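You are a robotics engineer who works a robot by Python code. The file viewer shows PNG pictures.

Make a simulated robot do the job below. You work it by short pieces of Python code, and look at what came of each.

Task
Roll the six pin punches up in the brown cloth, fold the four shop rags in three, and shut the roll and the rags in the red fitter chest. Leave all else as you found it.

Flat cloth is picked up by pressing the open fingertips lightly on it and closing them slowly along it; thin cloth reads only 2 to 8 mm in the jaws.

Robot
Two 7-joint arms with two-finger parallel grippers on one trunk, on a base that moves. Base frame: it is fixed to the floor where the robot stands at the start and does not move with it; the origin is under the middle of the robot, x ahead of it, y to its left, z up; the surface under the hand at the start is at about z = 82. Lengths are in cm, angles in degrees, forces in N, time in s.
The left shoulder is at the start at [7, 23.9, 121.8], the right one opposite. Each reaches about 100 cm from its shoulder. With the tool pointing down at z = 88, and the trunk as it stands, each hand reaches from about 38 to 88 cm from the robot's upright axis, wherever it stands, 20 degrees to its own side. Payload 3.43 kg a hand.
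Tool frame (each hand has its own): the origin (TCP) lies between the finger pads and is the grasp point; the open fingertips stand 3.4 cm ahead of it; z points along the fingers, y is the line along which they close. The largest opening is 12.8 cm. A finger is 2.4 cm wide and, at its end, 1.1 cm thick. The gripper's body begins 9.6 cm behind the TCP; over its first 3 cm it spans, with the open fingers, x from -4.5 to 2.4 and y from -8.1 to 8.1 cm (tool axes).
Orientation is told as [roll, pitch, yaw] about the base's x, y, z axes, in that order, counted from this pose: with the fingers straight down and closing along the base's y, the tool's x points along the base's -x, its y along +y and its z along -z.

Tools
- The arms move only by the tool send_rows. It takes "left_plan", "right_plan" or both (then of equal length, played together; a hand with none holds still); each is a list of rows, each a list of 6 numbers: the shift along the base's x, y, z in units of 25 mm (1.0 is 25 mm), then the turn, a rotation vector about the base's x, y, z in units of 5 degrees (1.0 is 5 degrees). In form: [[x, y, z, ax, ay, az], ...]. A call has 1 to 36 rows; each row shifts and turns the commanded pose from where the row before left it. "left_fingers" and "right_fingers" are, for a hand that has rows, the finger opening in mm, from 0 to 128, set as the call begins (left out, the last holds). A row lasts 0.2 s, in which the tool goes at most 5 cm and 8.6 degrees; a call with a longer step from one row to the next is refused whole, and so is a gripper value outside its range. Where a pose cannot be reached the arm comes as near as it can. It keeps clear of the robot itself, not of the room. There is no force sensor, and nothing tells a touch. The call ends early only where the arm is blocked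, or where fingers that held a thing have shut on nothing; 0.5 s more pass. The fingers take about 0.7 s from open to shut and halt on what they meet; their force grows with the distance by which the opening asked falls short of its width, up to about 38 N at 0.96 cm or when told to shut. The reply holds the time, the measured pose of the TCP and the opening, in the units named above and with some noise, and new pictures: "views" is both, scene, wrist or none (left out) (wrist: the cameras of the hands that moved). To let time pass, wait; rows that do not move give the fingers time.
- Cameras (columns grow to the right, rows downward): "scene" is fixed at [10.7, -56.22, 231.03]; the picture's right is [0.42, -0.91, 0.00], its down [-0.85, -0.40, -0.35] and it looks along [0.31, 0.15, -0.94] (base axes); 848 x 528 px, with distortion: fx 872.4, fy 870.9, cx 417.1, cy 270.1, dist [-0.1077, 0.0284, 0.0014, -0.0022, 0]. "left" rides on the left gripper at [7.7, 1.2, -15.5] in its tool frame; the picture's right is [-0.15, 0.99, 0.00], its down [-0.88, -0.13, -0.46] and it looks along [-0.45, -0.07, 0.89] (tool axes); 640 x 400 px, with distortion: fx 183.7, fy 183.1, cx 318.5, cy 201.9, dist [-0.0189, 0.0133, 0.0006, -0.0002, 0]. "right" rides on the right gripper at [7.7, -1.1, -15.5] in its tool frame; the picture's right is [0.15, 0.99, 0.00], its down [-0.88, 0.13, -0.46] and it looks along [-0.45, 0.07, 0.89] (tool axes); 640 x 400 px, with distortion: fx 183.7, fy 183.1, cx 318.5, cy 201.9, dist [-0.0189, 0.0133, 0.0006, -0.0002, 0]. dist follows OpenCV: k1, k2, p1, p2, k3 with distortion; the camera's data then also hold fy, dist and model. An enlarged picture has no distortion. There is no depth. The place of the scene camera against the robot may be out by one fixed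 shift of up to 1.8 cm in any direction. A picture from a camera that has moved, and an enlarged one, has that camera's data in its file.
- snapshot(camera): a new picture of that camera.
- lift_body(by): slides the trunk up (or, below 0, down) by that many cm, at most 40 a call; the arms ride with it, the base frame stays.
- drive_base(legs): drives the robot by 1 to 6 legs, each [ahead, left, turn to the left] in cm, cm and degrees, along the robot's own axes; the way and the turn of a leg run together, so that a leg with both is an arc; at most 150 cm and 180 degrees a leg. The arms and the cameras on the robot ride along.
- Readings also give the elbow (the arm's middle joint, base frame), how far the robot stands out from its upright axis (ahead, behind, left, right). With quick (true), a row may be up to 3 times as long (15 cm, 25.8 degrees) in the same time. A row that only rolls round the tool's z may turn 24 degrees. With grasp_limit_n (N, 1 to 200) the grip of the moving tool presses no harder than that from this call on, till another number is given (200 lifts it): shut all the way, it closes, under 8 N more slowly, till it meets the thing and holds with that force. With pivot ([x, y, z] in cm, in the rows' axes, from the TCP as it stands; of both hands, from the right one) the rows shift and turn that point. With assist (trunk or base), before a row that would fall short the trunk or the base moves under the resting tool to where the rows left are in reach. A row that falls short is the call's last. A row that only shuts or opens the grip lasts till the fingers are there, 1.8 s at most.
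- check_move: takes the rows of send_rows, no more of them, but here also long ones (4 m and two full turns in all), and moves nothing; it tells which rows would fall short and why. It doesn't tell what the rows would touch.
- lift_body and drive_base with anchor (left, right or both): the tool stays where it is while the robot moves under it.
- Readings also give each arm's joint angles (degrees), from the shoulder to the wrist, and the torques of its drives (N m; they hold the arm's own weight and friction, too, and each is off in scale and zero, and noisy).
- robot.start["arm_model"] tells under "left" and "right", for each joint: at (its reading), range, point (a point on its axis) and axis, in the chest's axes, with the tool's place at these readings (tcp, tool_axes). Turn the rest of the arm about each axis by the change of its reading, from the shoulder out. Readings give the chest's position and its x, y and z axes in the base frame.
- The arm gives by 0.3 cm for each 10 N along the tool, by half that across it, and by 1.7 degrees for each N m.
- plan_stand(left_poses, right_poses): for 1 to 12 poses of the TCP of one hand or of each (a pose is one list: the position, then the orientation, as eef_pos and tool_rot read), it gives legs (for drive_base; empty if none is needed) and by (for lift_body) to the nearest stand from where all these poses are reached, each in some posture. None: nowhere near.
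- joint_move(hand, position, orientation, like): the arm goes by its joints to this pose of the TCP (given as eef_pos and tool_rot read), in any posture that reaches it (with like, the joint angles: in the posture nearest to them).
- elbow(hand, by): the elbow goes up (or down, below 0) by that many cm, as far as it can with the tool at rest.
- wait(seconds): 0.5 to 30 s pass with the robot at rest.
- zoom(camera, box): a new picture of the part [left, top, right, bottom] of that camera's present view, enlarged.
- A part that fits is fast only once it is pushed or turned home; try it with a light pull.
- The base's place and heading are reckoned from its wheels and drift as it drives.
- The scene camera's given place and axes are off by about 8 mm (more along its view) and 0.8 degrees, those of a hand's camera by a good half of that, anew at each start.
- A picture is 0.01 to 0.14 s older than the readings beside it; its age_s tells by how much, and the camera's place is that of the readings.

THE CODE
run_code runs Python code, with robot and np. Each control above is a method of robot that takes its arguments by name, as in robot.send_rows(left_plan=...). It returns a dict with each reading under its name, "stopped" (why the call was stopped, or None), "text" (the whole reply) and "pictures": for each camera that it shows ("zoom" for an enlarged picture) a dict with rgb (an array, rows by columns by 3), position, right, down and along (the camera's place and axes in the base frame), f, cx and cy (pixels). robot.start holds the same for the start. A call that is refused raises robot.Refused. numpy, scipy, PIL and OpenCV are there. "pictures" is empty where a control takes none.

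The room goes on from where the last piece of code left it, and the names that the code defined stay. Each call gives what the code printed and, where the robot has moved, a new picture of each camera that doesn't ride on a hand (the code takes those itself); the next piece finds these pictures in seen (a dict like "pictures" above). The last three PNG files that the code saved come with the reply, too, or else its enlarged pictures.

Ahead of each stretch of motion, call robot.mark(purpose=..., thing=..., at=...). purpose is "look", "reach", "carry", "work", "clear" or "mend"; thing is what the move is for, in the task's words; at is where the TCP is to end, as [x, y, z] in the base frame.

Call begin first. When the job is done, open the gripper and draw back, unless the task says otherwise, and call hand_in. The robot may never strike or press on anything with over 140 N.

Request:
begin()

```text
The code runs in /workdir/runs/start0.
time_s: 0.0
left_eef_pos: [52.25, -0.53, 126.66]
left_tool_rot: [0.0, 0.0, 0.0]
left_finger_gap: 12.8
left_joint angles: [118.9, 14.6, -84.7, 91.4, -61.3, 100.8, -99.1]
left_joint torques: [23.81, 0.92, 8.74, -3.94, 0.03, 0.01, 0.01]
left_elbow: [43.9, 31.6, 142.5]
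right_eef_pos: [31.22, -41.9, 122.69]
right_tool_rot: [0.3, 0.1, 0.1]
right_finger_gap: 12.8
right_joint angles: [19.7, 124.9, 4.2, 130.8, 131.8, -86.8, 34.6]
right_joint torques: [3.58, 15.81, 5.76, -5.54, 0.07, -0.07, 0.0]
right_elbow: [1.7, -59.0, 146.1]
trunk travel left (down, up): [-69.8, 24.2]
robot x, y, heading: [-0.05, 0.29, 0.0]
stands out: [57.0, 30.0, 38.0, 68.0]
chest position: [0.34, -0.19, 121.75]
chest axes: [[1.0, 0.0, -0.0028], [0.0, 1.0, 0.0015], [0.0028, -0.0015, 1.0]]
at 0 s; pictures: scene
```

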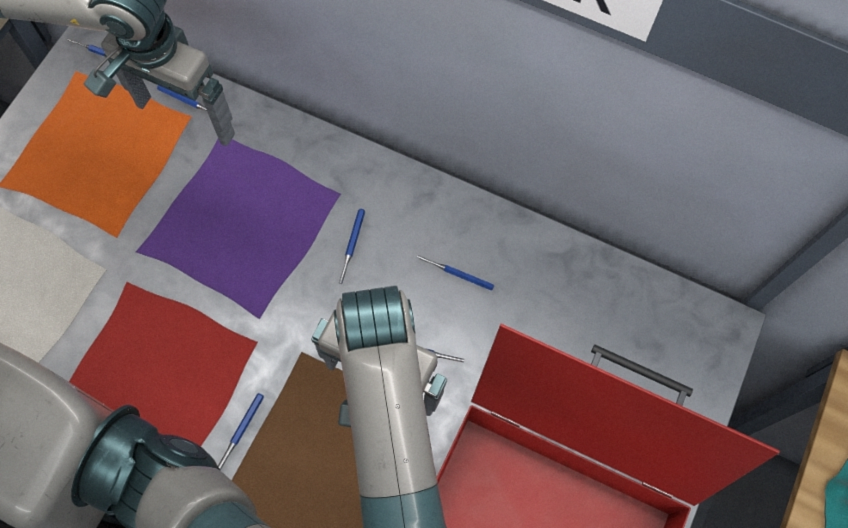

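```python
import numpy as np, cv2, json
from PIL import Image
print(robot.start.keys())
print(robot.start['text'])
print(robot.start['arm_model'])
for c in ['left','right','scene']:
    r=robot.snapshot(camera=c)
    p=r['pictures'][c]
    print(c,{k:v for k,v in p.items() if k!='rgb'})
    im=Image.fromarray(p['rgb']); im=im.resize((im.width*2,im.height*2),Image.LANCZOS); im.save(f'{c}0.png')
```

```text
dict_keys(['stopped', 'text', 'time_s', 'left_eef_pos', 'left_tool_rot', 'left_finger_gap', 'left_joint angles', 'left_joint torques', 'left_elbow', 'right_eef_pos', 'right_tool_rot', 'right_finger_gap', 'right_joint angles', 'right_joint torques', 'right_elbow', 'trunk travel left (down, up)', 'robot x, y, heading', 'stands out', 'chest position', 'chest axes', 'pictures', 'arm_model'])
time_s: 0.0
left_eef_pos: [52.25, -0.53, 126.66]
left_tool_rot: [0.0, 0.0, 0.0]
left_finger_gap: 12.8
left_joint angles: [118.9, 14.6, -84.7, 91.4, -61.3, 100.8, -99.1]
left_joint torques: [23.81, 0.92, 8.74, -3.94, 0.03, 0.01, 0.01]
left_elbow: [43.9, 31.6, 142.5]
right_eef_pos: [31.22, -41.9, 122.69]
right_tool_rot: [0.3, 0.1, 0.1]
right_finger_gap: 12.8
right_joint angles: [19.7, 124.9, 4.2, 130.8, 131.8, -86.8, 34.6]
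right_joint torques: [3.58, 15.81, 5.76, -5.54, 0.07, -0.07, 0.0]
right_elbow: [1.7, -59.0, 146.1]
trunk travel left (down, up): [-69.8, 24.2]
robot x, y, heading: [-0.05, 0.29, 0.0]
stands out: [57.0, 30.0, 38.0, 68.0]
chest position: [0.34, -0.19, 121.75]
chest axes: [[1.0, 0.0, -0.0028], [0.0, 1.0, 0.0015], [0.0028, -0.0015, 1.0]]
{'left': {'at': [118.93, 14.6, -84.75, 91.37, -61.31, 100.84, -99.1], 'range': [[-66.0, 170.0], [-23.0, 147.0], [-147.0, 147.0], [2.0, 144.0], [-164.0, 164.0], [-115.0, 115.0], [-172.0, 172.0]], 'point': [[6.66, 16.52, 0.03], [6.66, 24.13, 0.02], [17.53, 27.38, 6.06], [43.46, 31.82, 20.82], [47.9, 22.13, 24.44], [51.44, -0.05, 28.84], [51.46, -0.07, 23.34]], 'axis': [[0.0, -1.0, 0.0015], [-0.4862, 0.0014, 0.8739], [-0.8456, -0.2528, -0.4701], [0.5043, -0.0899, -0.8588], [-0.1545, 0.9691, -0.1922], [0.9874, 0.1583, 0.0043], [-0.0049, 0.0036, 1.0]], 'slides': [False, False, False, False, False, False, False], 'tcp': [51.55, -0.13, 5.24], 'tool_axes': [[-1.0, -0.0002, -0.0049], [-0.0002, 1.0, -0.0036], [0.0049, -0.0036, -1.0]]}, 'right': {'at': [19.74, 124.85, 4.21, 130.79, 131.82, -86.79, 34.57], 'range': [[-66.0, 170.0], [-23.0, 147.0], [-147.0, 147.0], [2.0, 144.0], [-164.0, 164.0], [-115.0, 115.0], [-172.0, 172.0]], 'point': [[6.66, -16.14, 0.08], [6.66, -23.76, 0.09], [4.16, -34.29, 7.01], [1.33, -58.74, 24.46], [11.65, -54.56, 26.07], [30.46, -41.56, 24.88], [30.48, -41.55, 19.38]], 'axis': [[0.0, -1.0, 0.0015], [-0.9403, -0.0005, -0.3403], [-0.1944, -0.8198, 0.5386], [-0.3475, 0.5711, 0.7437], [0.8215, 0.5678, -0.0521], [0.5686, -0.8226, 0.0007], [0.0036, 0.0016, -1.0]], 'slides': [False, False, False, False, False, False, False], 'tcp': [30.54, -41.52, 1.28], 'tool_axes': [[-1.0, -0.0015, -0.0036], [-0.0015, 1.0, 0.0016], [0.0036, 0.0016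, -1.0]]}}
left {'position': array([ 44.52,   0.66, 142.21]), 'right': array([ 1.454e-01,  9.894e-01, -1.000e-04]), 'down': array([ 0.8806, -0.1293,  0.4557]), 'along': array([ 0.4509, -0.0663, -0.8902]), 'f': 183.7, 'cx': 318.5, 'cy': 201.9, 'fy': 183.1, 'dist': array([-0.0189,  0.0133,  0.0006, -0.0002,  0.    ]), 'model': 'radial', 'age_s': 0.102}
right {'position': array([ 23.46, -43.11, 138.19]), 'right': array([-0.1484,  0.9889,  0.0053]), 'down': array([0.8808, 0.1298, 0.4554]), 'along': array([ 0.4496,  0.0723, -0.8903]), 'f': 183.7, 'cx': 318.5, 'cy': 201.9, 'fy': 183.1, 'dist': array([-0.0189,  0.0133,  0.0006, -0.0002,  0.    ]), 'model': 'radial', 'age_s': 0.082}
scene {'position': array([ 10.7 , -56.22, 231.03]), 'right': array([ 0.4212, -0.907 ,  0.    ]), 'down': array([-0.851 , -0.3952, -0.346 ]), 'along': array([ 0.3138,  0.1457, -0.9382]), 'f': 872.4, 'cx': 417.1, 'cy': 270.1, 'fy': 870.9, 'dist': array([-0.1077,  0.0284,  0.0014, -0.0022,  0.    ]), 'model': 'radial', 'age_s': 0.101}
at 0 s; pictures: left0.png, right0.png, scene0.png
```

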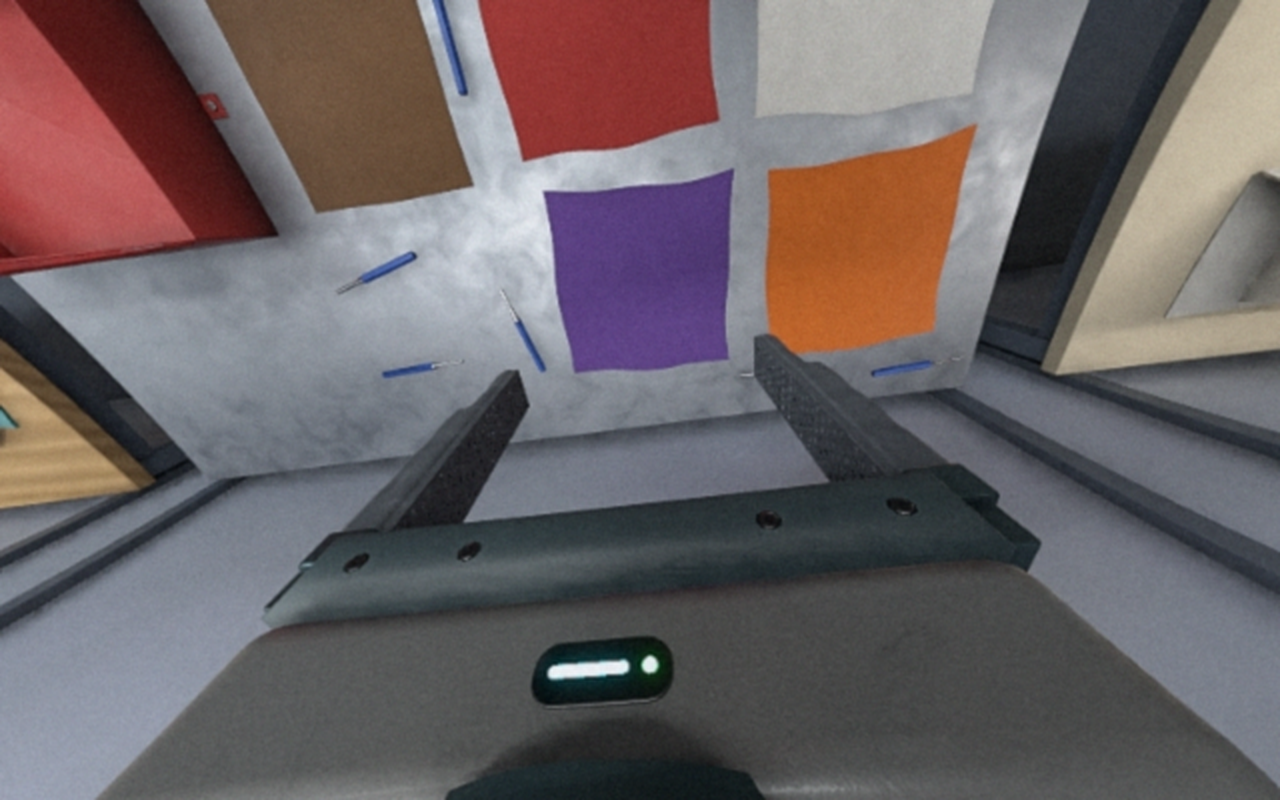

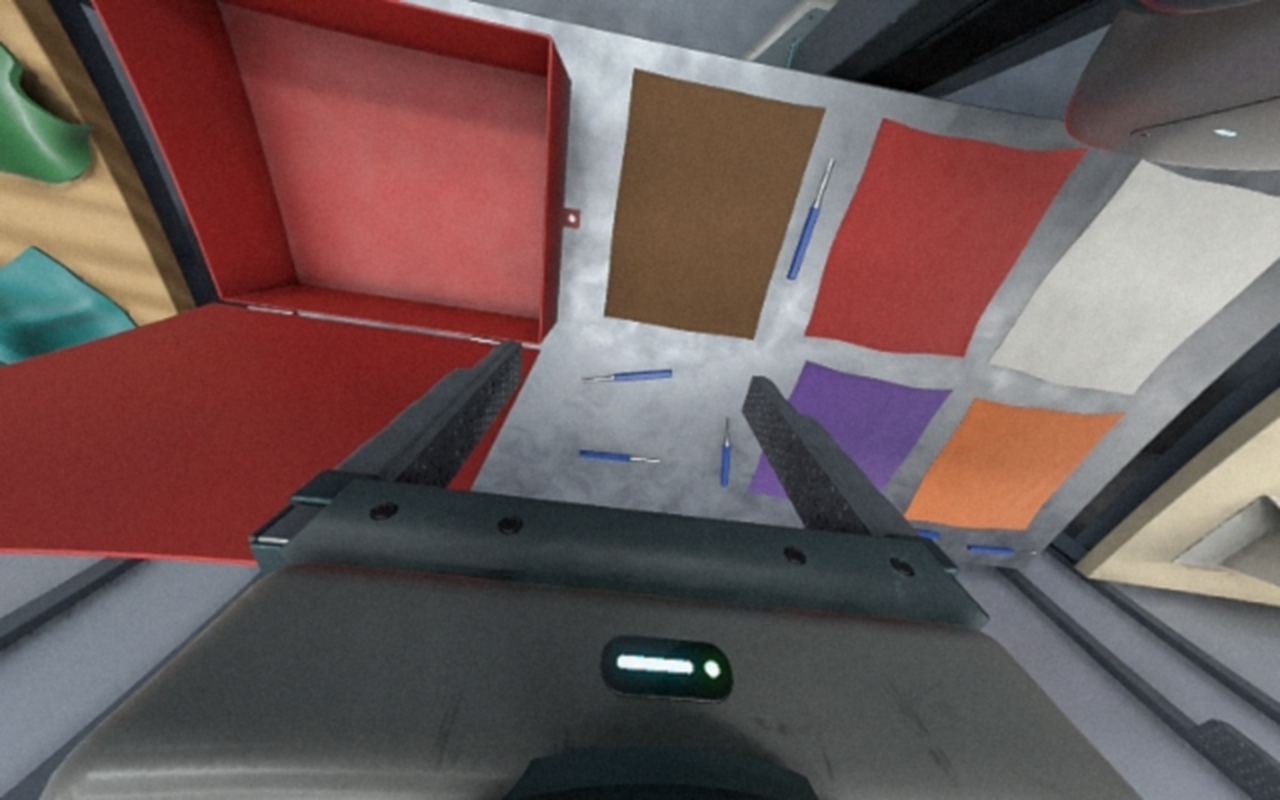

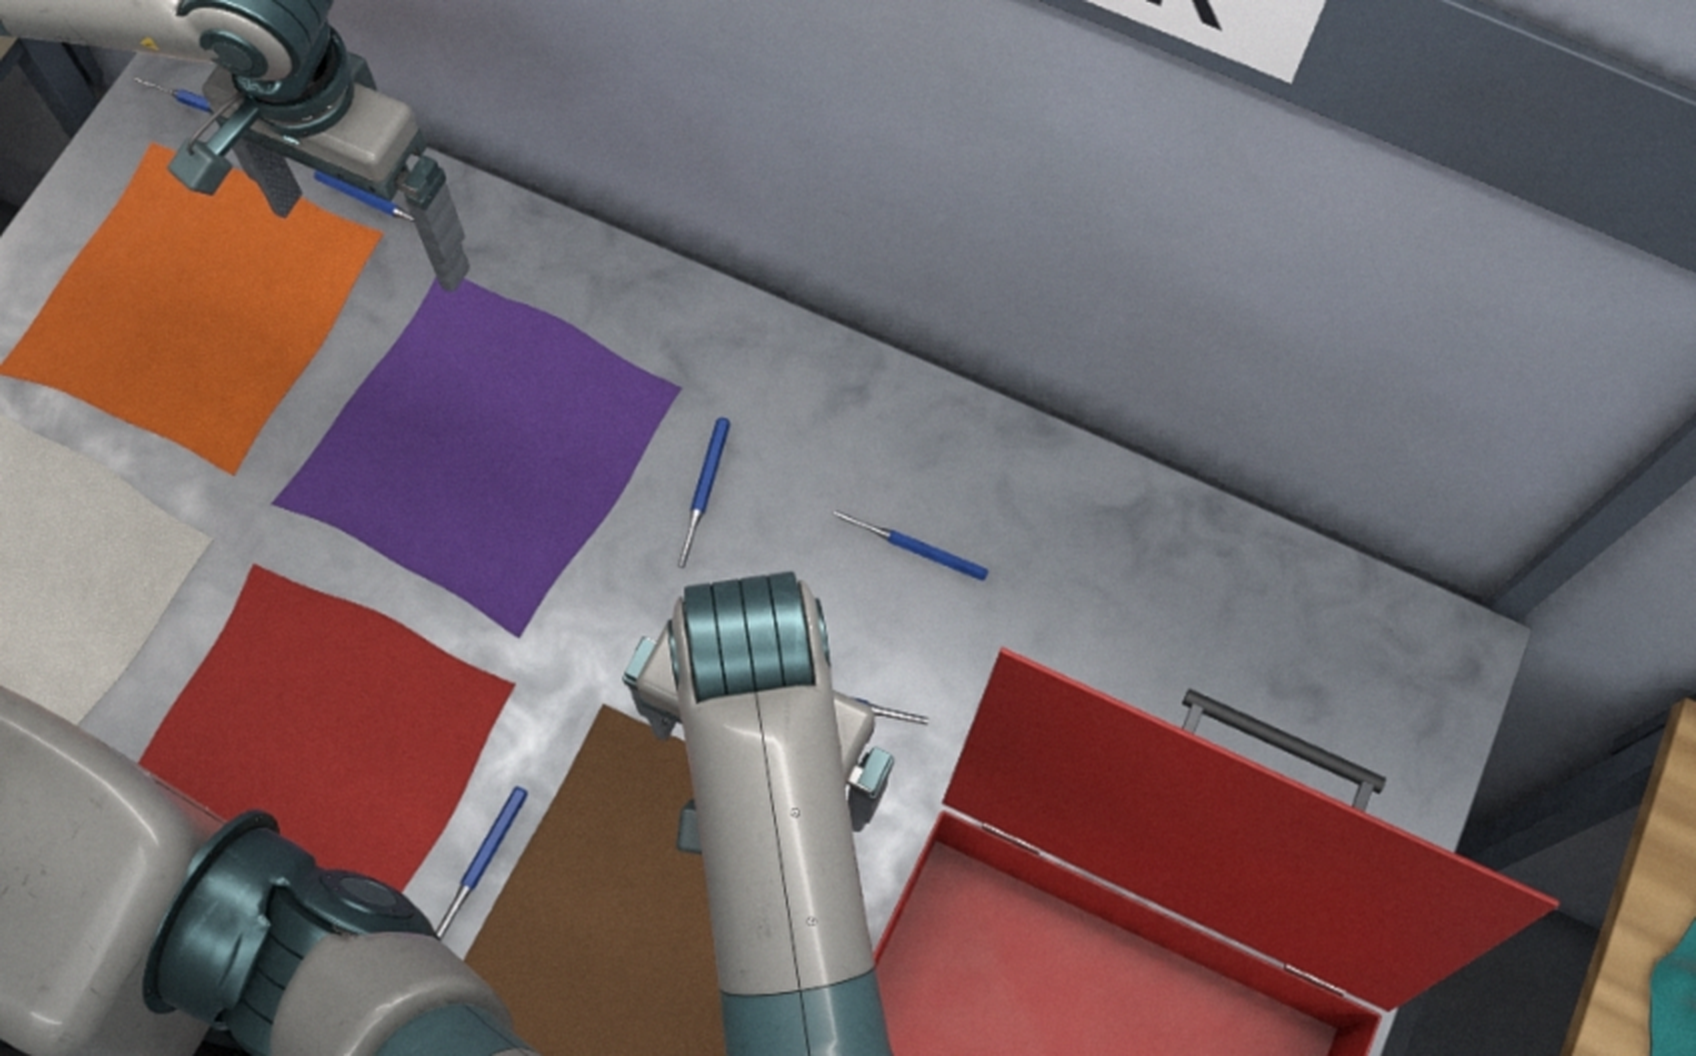

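```python
from PIL import ImageDraw
from scipy.spatial.transform import Rotation as Rot
def snap(c):
    return robot.snapshot(camera=c)['pictures'][c]
def Kd(p):
    K=np.array([[p['f'],0,p['cx']],[0,p.get('fy',p['f']),p['cy']],[0,0,1.]])
    d=np.array(p.get('dist',np.zeros(5)) if p.get('dist') is not None else np.zeros(5),float)
    return K,d
def Rc(p): return np.array([p['right'],p['down'],p['along']],float)
def proj(p,P):
    P=np.atleast_2d(np.array(P,float)); K,d=Kd(p)
    Q=(P-p['position'])@Rc(p).T
    x=Q[:,0]/Q[:,2]; y=Q[:,1]/Q[:,2]; r2=x*x+y*y
    k=1+d[0]*r2+d[1]*r2**2+d[4]*r2**3
    xd=x*k+2*d[2]*x*y+d[3]*(r2+2*x*x); yd=y*k+d[2]*(r2+2*y*y)+2*d[3]*x*y
    uv=np.stack([K[0,0]*xd+K[0,2],K[1,1]*yd+K[1,2]],1)
    uv[Q[:,2]<=0]=-1e4
    return uv
def ray(p,uv):
    K,d=Kd(p)
    n=cv2.undistortPointsIter(np.array(uv,float).reshape(-1,1,2),K,d,None,None,(cv2.TERM_CRITERIA_COUNT+cv2.TERM_CRITERIA_EPS,100,1e-9)).reshape(-1,2)
    v=np.c_[n,np.ones(len(n))]@Rc(p)
    return v/np.linalg.norm(v,axis=1)[:,None]
def onz(p,uv,z=82.):
    v=ray(p,uv); t=(z-p['position'][2])/v[:,2]
    return p['position']+v*t[:,None]
def tri(obs):
    A=np.zeros((3,3));b=np.zeros(3)
    for p,uv in obs:
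        v=ray(p,uv)[0]; M=np.eye(3)-np.outer(v,v); A+=M; b+=M@p['position']
    X=np.linalg.solve(A,b)
    return X,[np.round(proj(p,X)[0]-np.array(uv),1) for p,uv in obs]
def ortho(p,xr,yr,z=82.,s=10,grid=10,name=None):
    # image up = +x, image right = -y
    xs=np.arange(xr[1],xr[0],-1/s); ys=np.arange(yr[1],yr[0],-1/s)
    X,Y=np.meshgrid(xs,ys,indexing='ij')
    uv=proj(p,np.c_[X.ravel(),Y.ravel(),np.full(X.size,z)]).astype(np.float32)
    im=cv2.remap(p['rgb'],uv[:,0].reshape(X.shape),uv[:,1].reshape(X.shape),cv2.INTER_CUBIC)
    I=Image.fromarray(im)
    if grid:
        D=ImageDraw.Draw(I,'RGBA')
        for x in range(int(np.ceil(xr[0]/grid)*grid),int(xr[1])+1,grid):
            D.line([(0,(xr[1]-x)*s),(I.width,(xr[1]-x)*s)],fill=(255,255,0,70)); D.text((2,(xr[1]-x)*s),str(x),fill=(255,255,0,255))
        for y in range(int(np.ceil(yr[0]/grid)*grid),int(yr[1])+1,grid):
            D.line([((yr[1]-y)*s,0),((yr[1]-y)*s,I.height)],fill=(255,255,0,70)); D.text(((yr[1]-y)*s+2,2),str(y),fill=(255,255,0,255))
    if name: I.save(name)
    return I
S0=snap('scene');L0=snap('left');R0=snap('right')
ortho(S0,(5,100),(-105,65),name='oS.png',s=9)
ortho(L0,(5,100),(-105,65),name='oL.png',s=9)
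ortho(R0,(5,100),(-105,65),name='oR.png',s=9)
```

```text
at 0 s; pictures: oS.png, oL.png, oR.png
```

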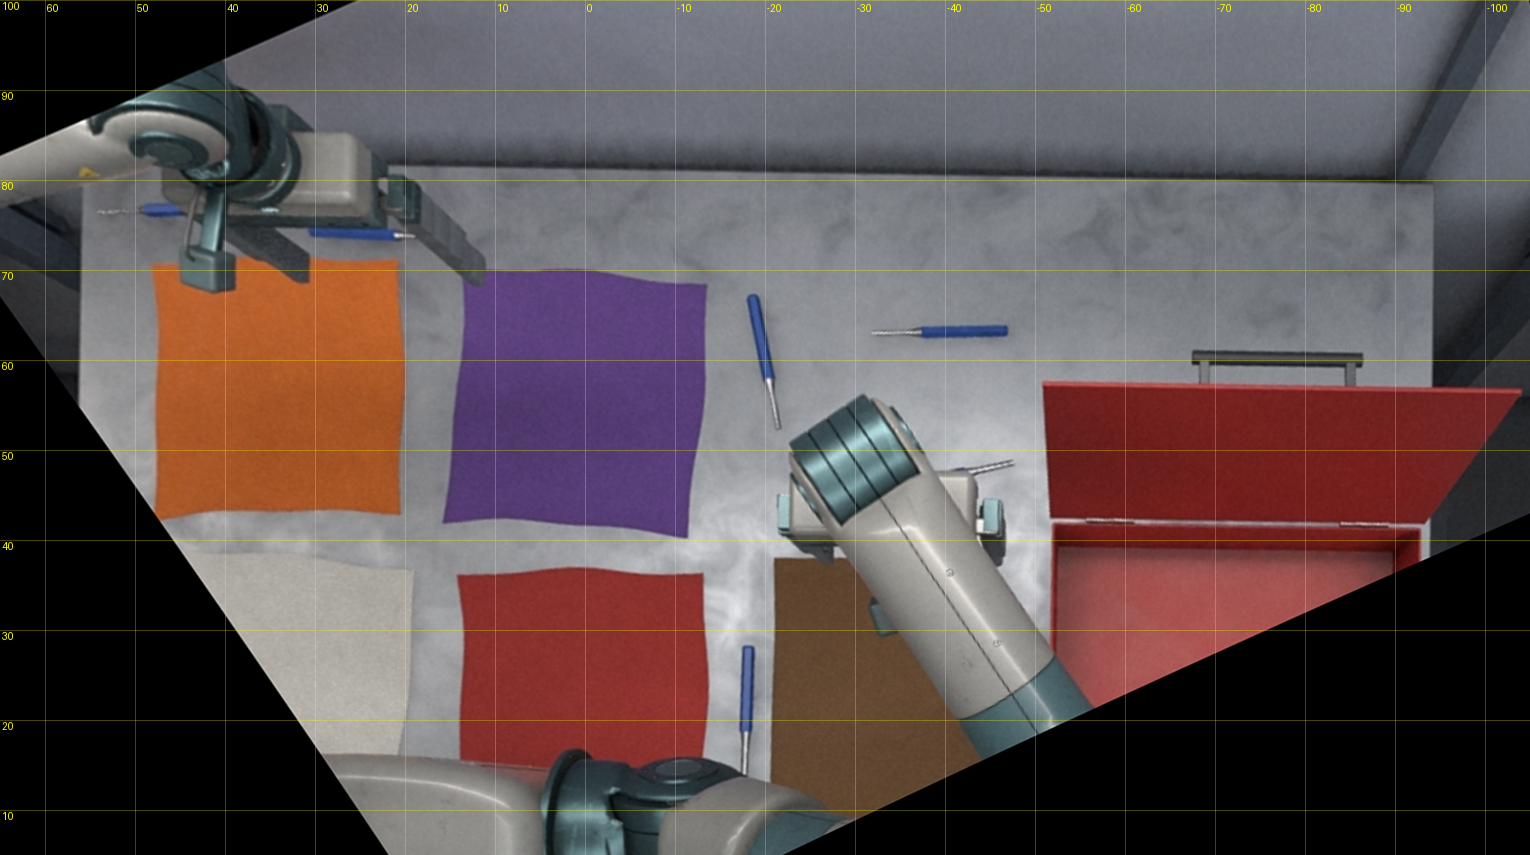

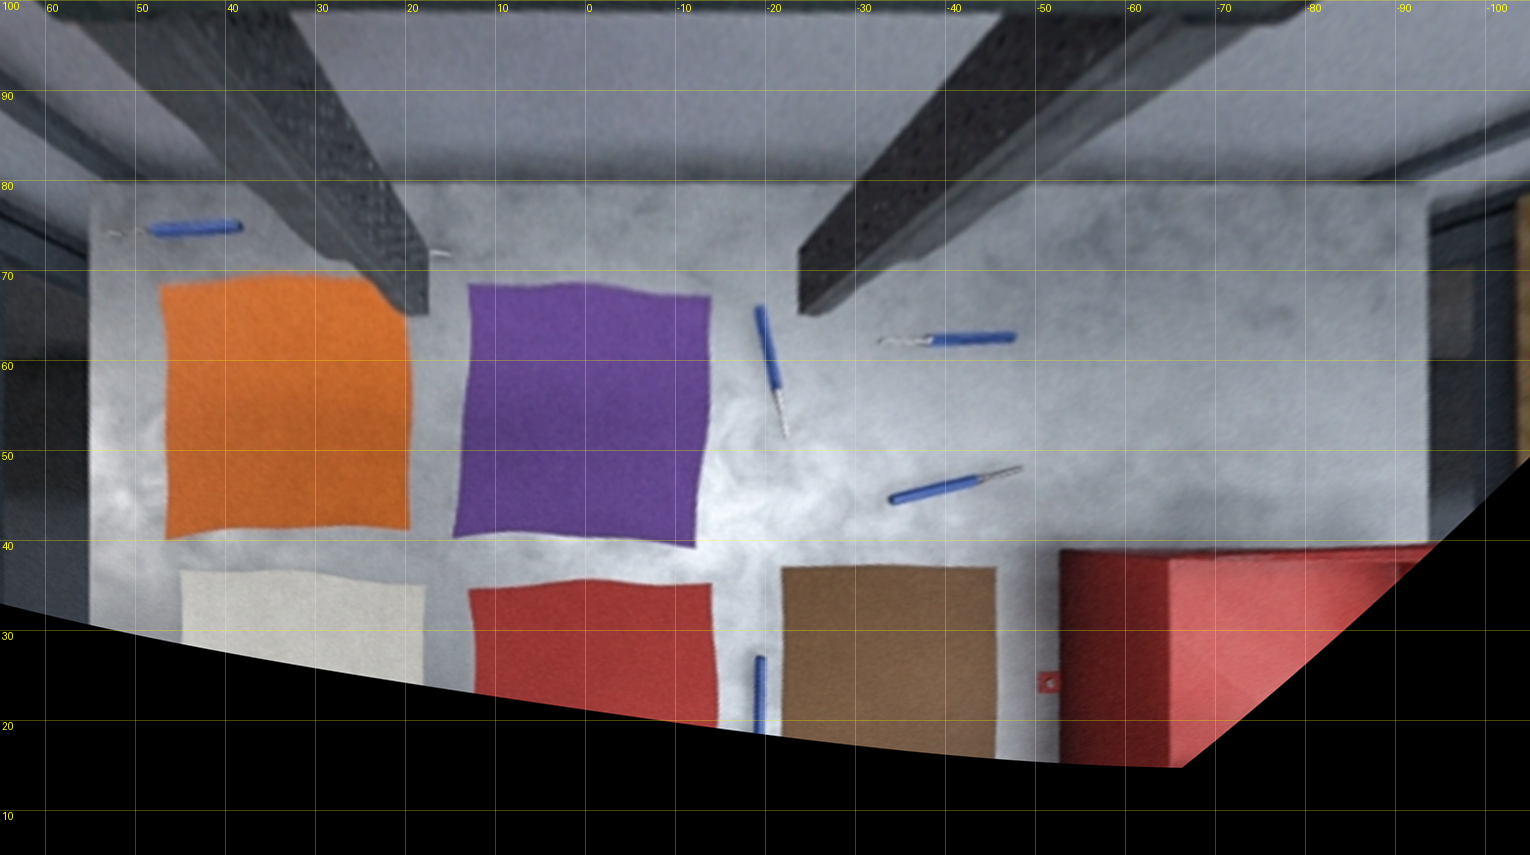

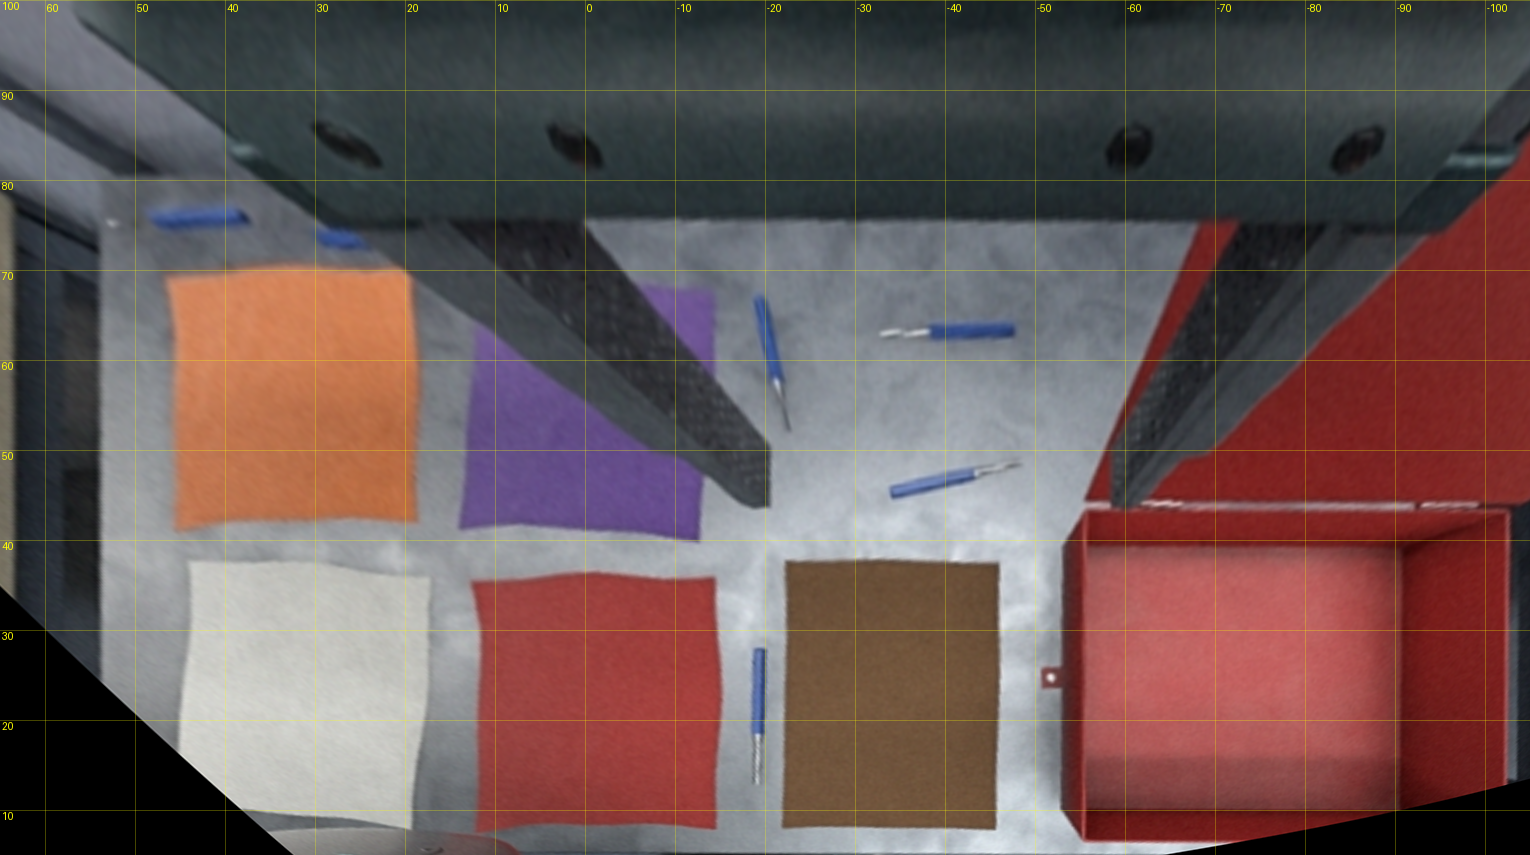

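```python
def zoom(c,box,name=None):
    p=robot.zoom(camera=c,box=box)['pictures']['zoom']
    if name: Image.fromarray(p['rgb']).save(name)
    return p
Z1=zoom('scene',[440,290,820,528],'z1.png')
Z2=zoom('scene',[230,170,510,345],'z2.png')
Z3=zoom('right',[30,0,430,250],'z3.png')
for z in (Z1,Z2,Z3): print(z['rgb'].shape,{k:v for k,v in z.items() if k!='rgb'})
```

```text
(527, 848, 3) {'position': array([ 10.7 , -56.22, 231.03]), 'right': array([ 0.4212, -0.907 ,  0.    ]), 'down': array([-0.851 , -0.3952, -0.346 ]), 'along': array([ 0.3138,  0.1457, -0.9382]), 'f': 1861.4, 'cx': -45.8, 'cy': -42.6, 'age_s': 0.101}
(527, 848, 3) {'position': array([ 10.7 , -56.22, 231.03]), 'right': array([ 0.4212, -0.907 ,  0.    ]), 'down': array([-0.851 , -0.3952, -0.346 ]), 'along': array([ 0.3138,  0.1457, -0.9382]), 'f': 2608.6, 'cx': 565.6, 'cy': 301.6, 'age_s': 0.101}
(397, 640, 3) {'position': array([ 23.46, -43.11, 138.19]), 'right': array([-0.1484,  0.9889,  0.0053]), 'down': array([0.8808, 0.1298, 0.4554]), 'along': array([ 0.4496,  0.0723, -0.8903]), 'f': 290.1, 'cx': 452.0, 'cy': 320.2, 'age_s': 0.082}
at 0 s; pictures: z1.png, z2.png, z3.png
```

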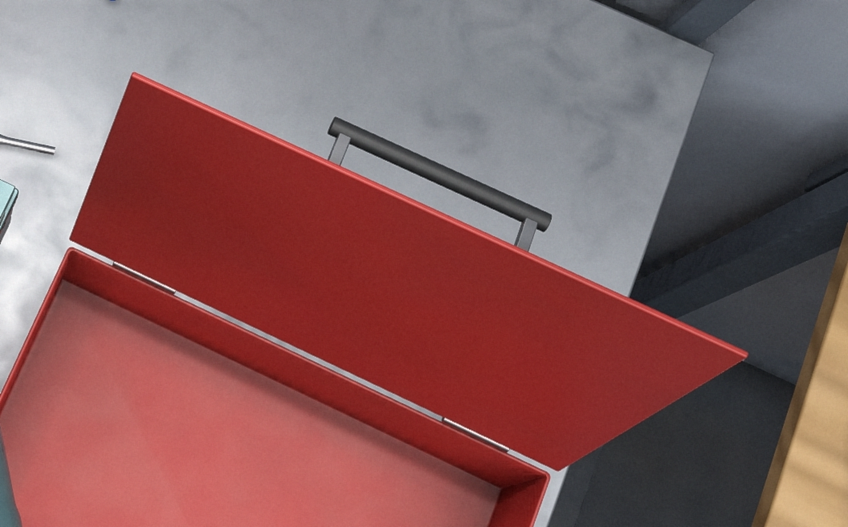

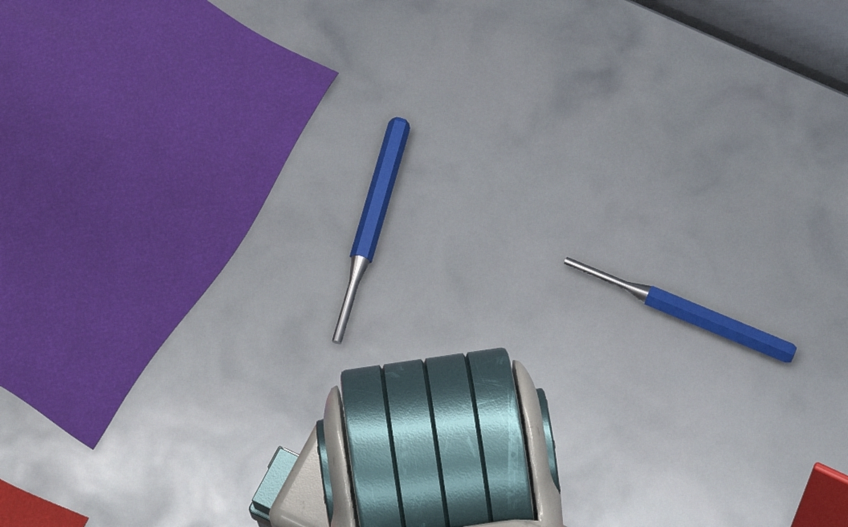

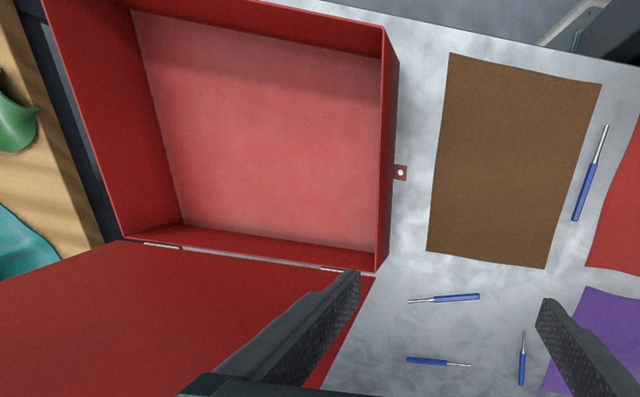

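```python
import time
def hortho(c,xr,yr,z=82.,s=20,tile=15,grid=0,name=None,base=None,minw=None):
    # high-res ortho mosaic from zooms
    p=base or snap(c); H,W=p['rgb'].shape[:2]
    xs=np.arange(xr[1],xr[0],-1/s); ys=np.arange(yr[1],yr[0],-1/s)
    out=np.zeros((len(xs),len(ys),3),np.uint8); n=int(tile*s)
    for i in range(0,len(xs),n):
        for j in range(0,len(ys),n):
            X,Y=np.meshgrid(xs[i:i+n],ys[j:j+n],indexing='ij'); P=np.c_[X.ravel(),Y.ravel(),np.full(X.size,z)]
            uv=proj(p,P[::37]); ok=(uv[:,0]>0)&(uv[:,0]<W)&(uv[:,1]>0)&(uv[:,1]<H)
            if ok.sum()<3: continue
            lo=uv[ok].min(0)-6; hi=uv[ok].max(0)+6; cc=(lo+hi)/2
            w=max(hi[0]-lo[0],(hi[1]-lo[1])*W/H,W/6); w=min(w,W); h=w*H/W
            x0=np.clip(cc[0]-w/2,0,W-w); y0=np.clip(cc[1]-h/2,0,H-h)
            zp=zoom(c,[int(x0),int(y0),int(x0+w),int(y0+h)])
            for k in ('position','right','down','along'): zp[k]=p[k]
            u2=proj(zp,P).astype(np.float32)
            out[i:i+n,j:j+n]=cv2.remap(zp['rgb'],u2[:,0].reshape(X.shape),u2[:,1].reshape(X.shape),cv2.INTER_LINEAR)
    if name:
        I=Image.fromarray(out.copy())
        if grid:
            D=ImageDraw.Draw(I,'RGBA')
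            for x in range(int(np.ceil(xr[0]/grid)*grid),int(xr[1])+1,grid):
                D.line([(0,(xr[1]-x)*s),(I.width,(xr[1]-x)*s)],fill=(255,255,0,60)); D.text((2,(xr[1]-x)*s),str(x),fill=(255,255,0,255))
            for y in range(int(np.ceil(yr[0]/grid)*grid),int(yr[1])+1,grid):
                D.line([((yr[1]-y)*s,0),((yr[1]-y)*s,I.height)],fill=(255,255,0,60)); D.text(((yr[1]-y)*s+2,2),str(y),fill=(255,255,0,255))
        I.save(name)
    return out
t=time.time()
XR=(2,82);YR=(-60,60)
HS=hortho('scene',XR,YR,s=14,tile=20,name='hS.png',grid=10,base=S0);print(time.time()-t)
HL=hortho('left',XR,YR,s=14,tile=20,name='hL.png',grid=10,base=L0);print(time.time()-t)
HR=hortho('right',XR,YR,s=14,tile=20,name='hR.png',grid=10,base=R0);print(time.time()-t)
```

```text
12.443039894104004
20.21238660812378
29.44179630279541
at 0 s; pictures: hS.png, hL.png, hR.png
```

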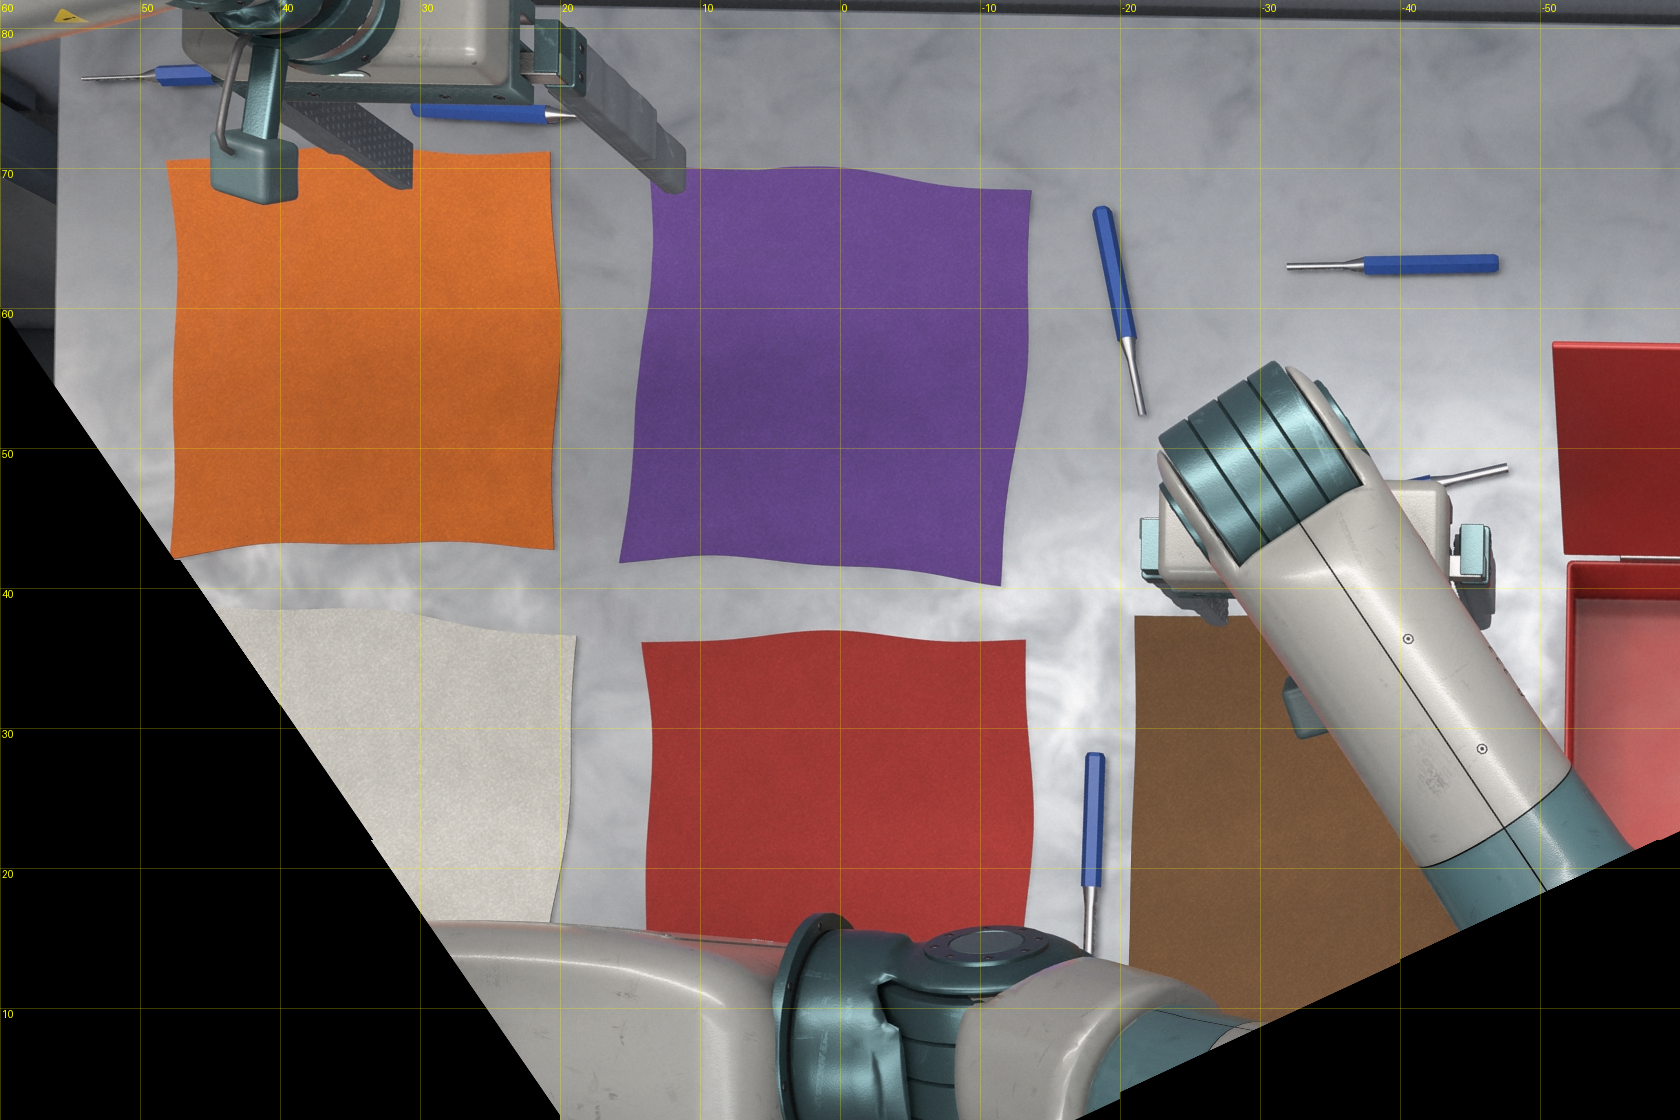

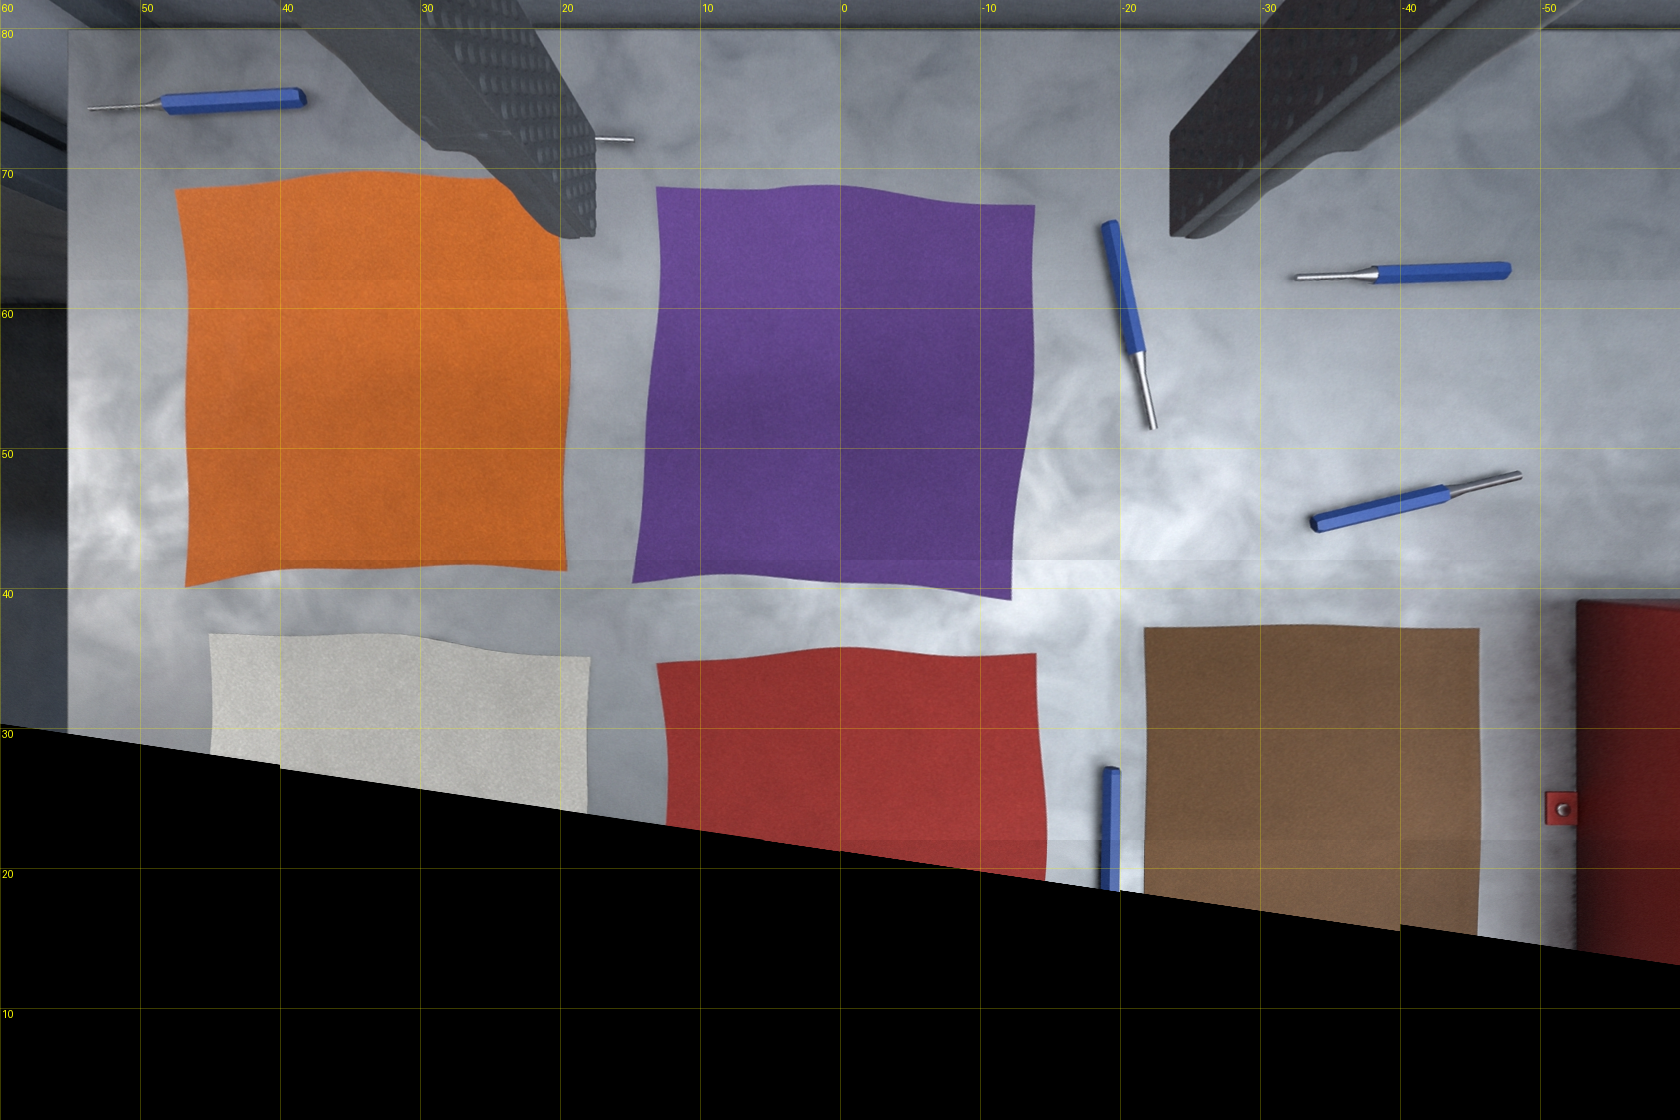

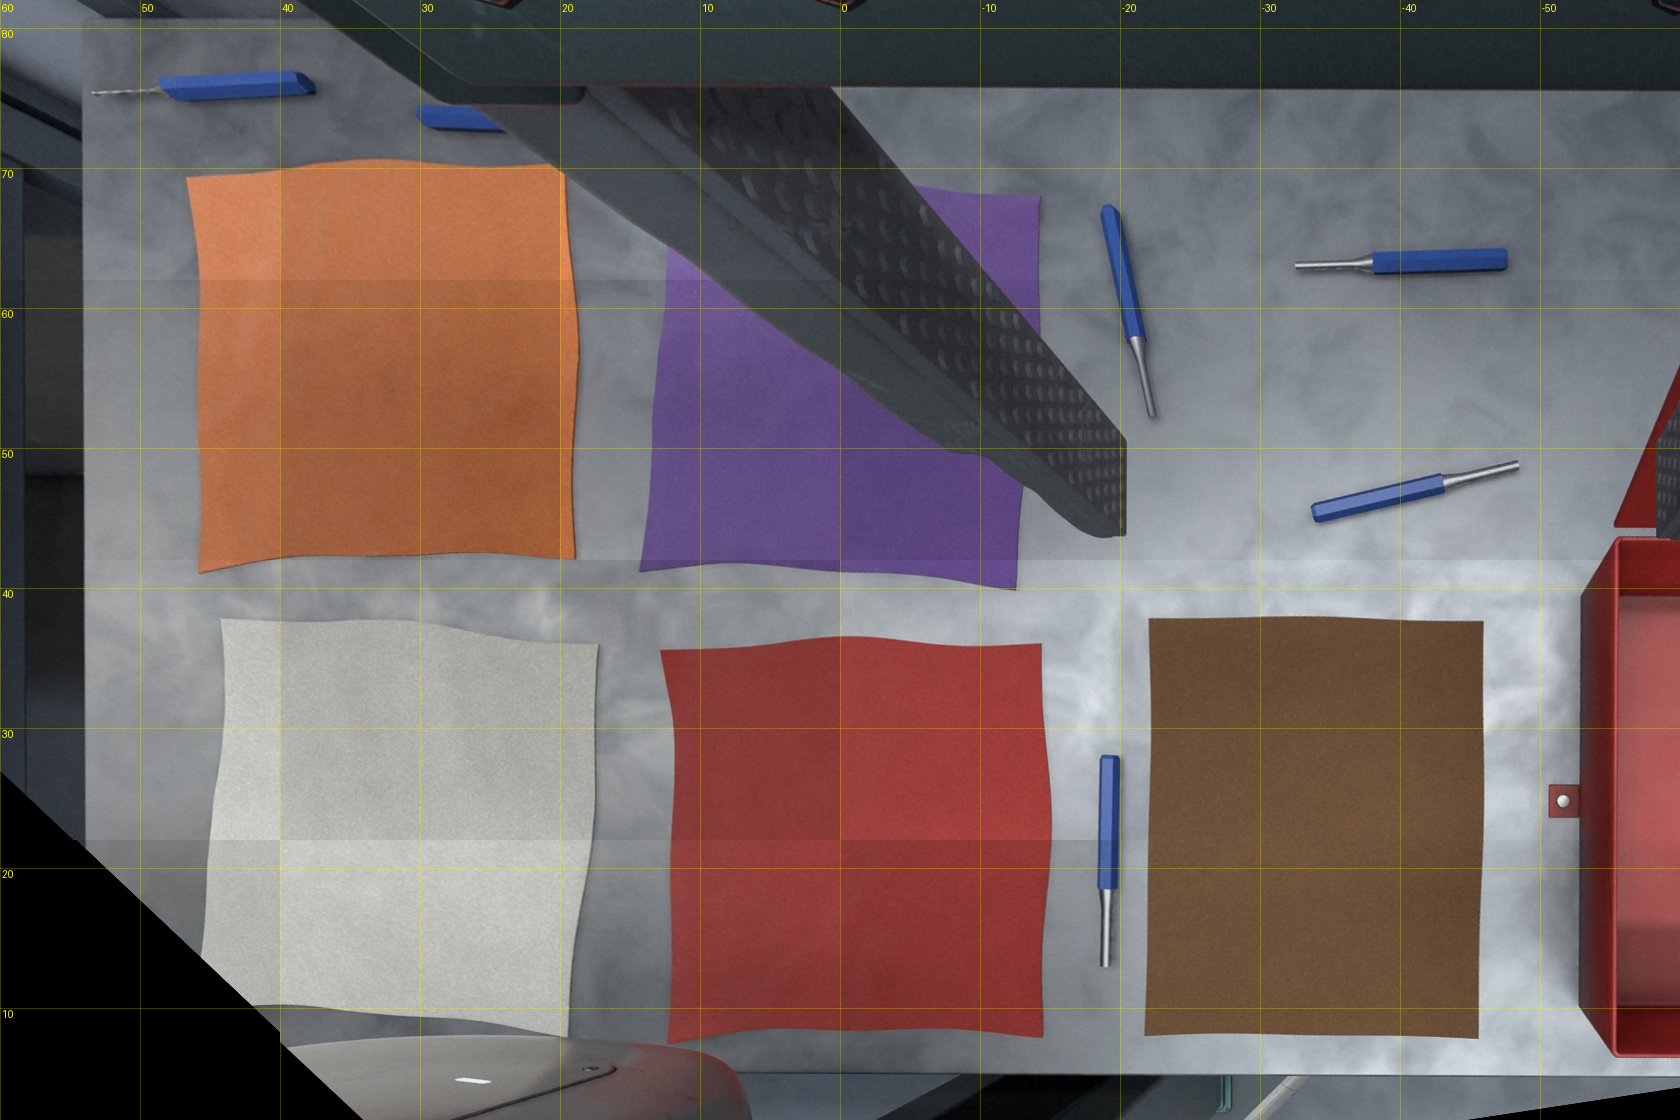

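```python
from scipy.optimize import least_squares
np.set_printoptions(precision=2,suppress=True,linewidth=160)
R00=np.diag([-1.,1,-1])
def rot_of(rpy): return Rot.from_euler('xyz',rpy,degrees=True).as_matrix()@R00
def rpy_of(R): return Rot.from_matrix(R@R00.T).as_euler('xyz',degrees=True)
def o2w(px,XR=XR,YR=YR,s=14,z=82.): return np.array([XR[1]-px[1]/s,YR[1]-px[0]/s,z])
obsS=dict(oFL=(167,160),oFR=(550,152),oNL=(171,559),oNR=(555,550),pFR=(1032,190),pNL=(619,563),pNR=(1001,586),wFR=(577,636),rFL=(641,642),rFR=(1026,640),bFL=(1135,616),t6=(81,78),t3=(1143,415),t2=(1287,266),t1=(1508,467))
obsL=dict(oFL=(176,190),oNL=(185,587),oNR=(567,571),pFL=(656,187),pFR=(1035,205),pNL=(632,583),pNR=(1011,600),wFL=(209,633),wFR=(591,657),rFL=(656,663),rFR=(1036,653),bFL=(1144,628),bFR=(1479,628),t6=(88,109),t3=(1154,429),t2=(1296,278),t1=(1522,475))
obsR=dict(oFL=(186,178),oNL=(198,573),oNR=(576,559),pFR=(1041,196),pNL=(639,572),pNR=(1016,590),wFL=(220,618),wFR=(599,644),rFL=(660,650),rFR=(1042,643),rNL=(668,1043),rNR=(1043,1038),bFL=(1149,618),bFR=(1483,621),bNL=(1145,1035),bNR=(1478,1038),t6=(92,94),t3=(1153,416),t2=(1295,265),t1=(1519,465))
# fingertip inner corners
tipL={(-1.2,6.4):(596,135),(1.2,6.4):(596,237),(-1.2,-6.4):(1170,135),(1.2,-6.4):(1170,236)}
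tipR={(-1.2,6.4):(1127,440),(1.2,6.4):(1127,536)}
CAL=dict(scene=np.zeros(6),left=np.zeros(6),right=np.zeros(6))
def corr(p,d):
    q=dict(p); R=Rc(p); q['position']=p['position']+d[:3]@R
    R2=Rot.from_rotvec(np.radians(d[3:])).as_matrix()@R
    q['right'],q['down'],q['along']=R2; return q
def ncoord(p,P):
    Q=(np.atleast_2d(P)-p['position'])@Rc(p).T; return Q/np.linalg.norm(Q,axis=1)[:,None]
names=sorted(set(obsS)|set(obsL)|set(obsR))
st=robot.start
def res(v):
    d=dict(scene=v[:6],left=v[6:12],right=v[12:18]); zt=v[18]; pts=v[19:].reshape(-1,2); r=[]
    for c,p,ob,sg in (('scene',S0,obsS,.0005),('left',L0,obsL,.001),('right',R0,obsR,.001)):
        q=corr(p,d[c])
        for k,px in ob.items():
            P=np.r_[pts[names.index(k)],zt+(0.6 if k[0]=='t' else 0.15)]
            r+=list((ncoord(q,P)-ncoord(p,o2w(px)))[0]/sg)
    for c,p,tp in (('left',L0,tipL),('right',R0,tipR)):
        q=corr(p,d[c]); R=rot_of(st[c+'_tool_rot']); T=np.array(st[c+'_eef_pos'])
        for (a,b),px in tp.items():
            r+=list((ncoord(q,T+R@np.array([a,b,3.4]))-ncoord(p,o2w(px)))[0]/.003)
    r+=list(v[:3]/1.3)+list(v[3:6]/.6)+list(v[6:9]/.3)+list(v[9:12]/.35)+list(v[12:15]/.3)+list(v[15:18]/.35)+[(zt-82)/.5]
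    return np.array(r)
v0=np.r_[np.zeros(18),82,np.concatenate([o2w((obsR.get(k) or obsL.get(k) or obsS.get(k)))[:2] for k in names])]
so=least_squares(res,v0); v=so.x
print(so.cost,v[:6],v[6:12],v[12:18],v[18]); cov=np.linalg.inv(so.jac.T@so.jac); print(np.sqrt(np.diag(cov))[:21])
CAL=dict(scene=v[:6],left=v[6:12],right=v[12:18]); ZT=v[18]
PT={k:v[19:].reshape(-1,2)[i] for i,k in enumerate(names)}; print(PT)
S0c,L0c,R0c=corr(S0,CAL['scene']),corr(L0,CAL['left']),corr(R0,CAL['right'])
zoom('scene',[500,0,848,217],'z1.png');zoom('left',[0,140,300,328],'z2.png');zoom('left',[380,130,640,293],'z3.png')
```

```text
13.45524528248417 [0.32 0.47 0.35 0.07 0.06 0.88] [0.03 0.06 0.18 0.08 0.09 0.01] [-0.06 -0.05 -0.23 -0.32 -0.26  0.14] 81.73050901023315
[0.58 0.61 0.42 0.24 0.23 0.15 0.06 0.07 0.09 0.18 0.14 0.14 0.07 0.07 0.16 0.14 0.12 0.14 0.15 0.12 0.1 ]
{'bFL': array([ 37.34, -21.86]), 'bFR': array([ 37.26, -45.83]), 'bNL': array([  7.39, -21.66]), 'bNR': array([  7.29, -45.63]), 'oFL': array([68.64, 47.28]), 'oFR': array([69.68, 20.15]), 'oNL': array([40.32, 46.6 ]), 'oNR': array([41.43, 19.38]), 'pFL': array([68.85, 13.04]), 'pFR': array([ 67.54, -14.07]), 'pNL': array([40.55, 14.78]), 'pNR': array([ 39.33, -12.32]), 'rFL': array([34.9 , 13.12]), 'rFR': array([ 35.54, -14.15]), 'rNL': array([ 6.64, 12.74]), 'rNR': array([  7.14, -14.31]), 't1': array([ 48.22, -48.36]), 't2': array([ 62.25, -32.41]), 't3': array([ 51.53, -22.34]), 't6': array([74.19, 53.15]), 'wFL': array([37.05, 44.92]), 'wFR': array([35.31, 17.69])}
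at 0 s; pictures: z1.png, z2.png, z3.png
```

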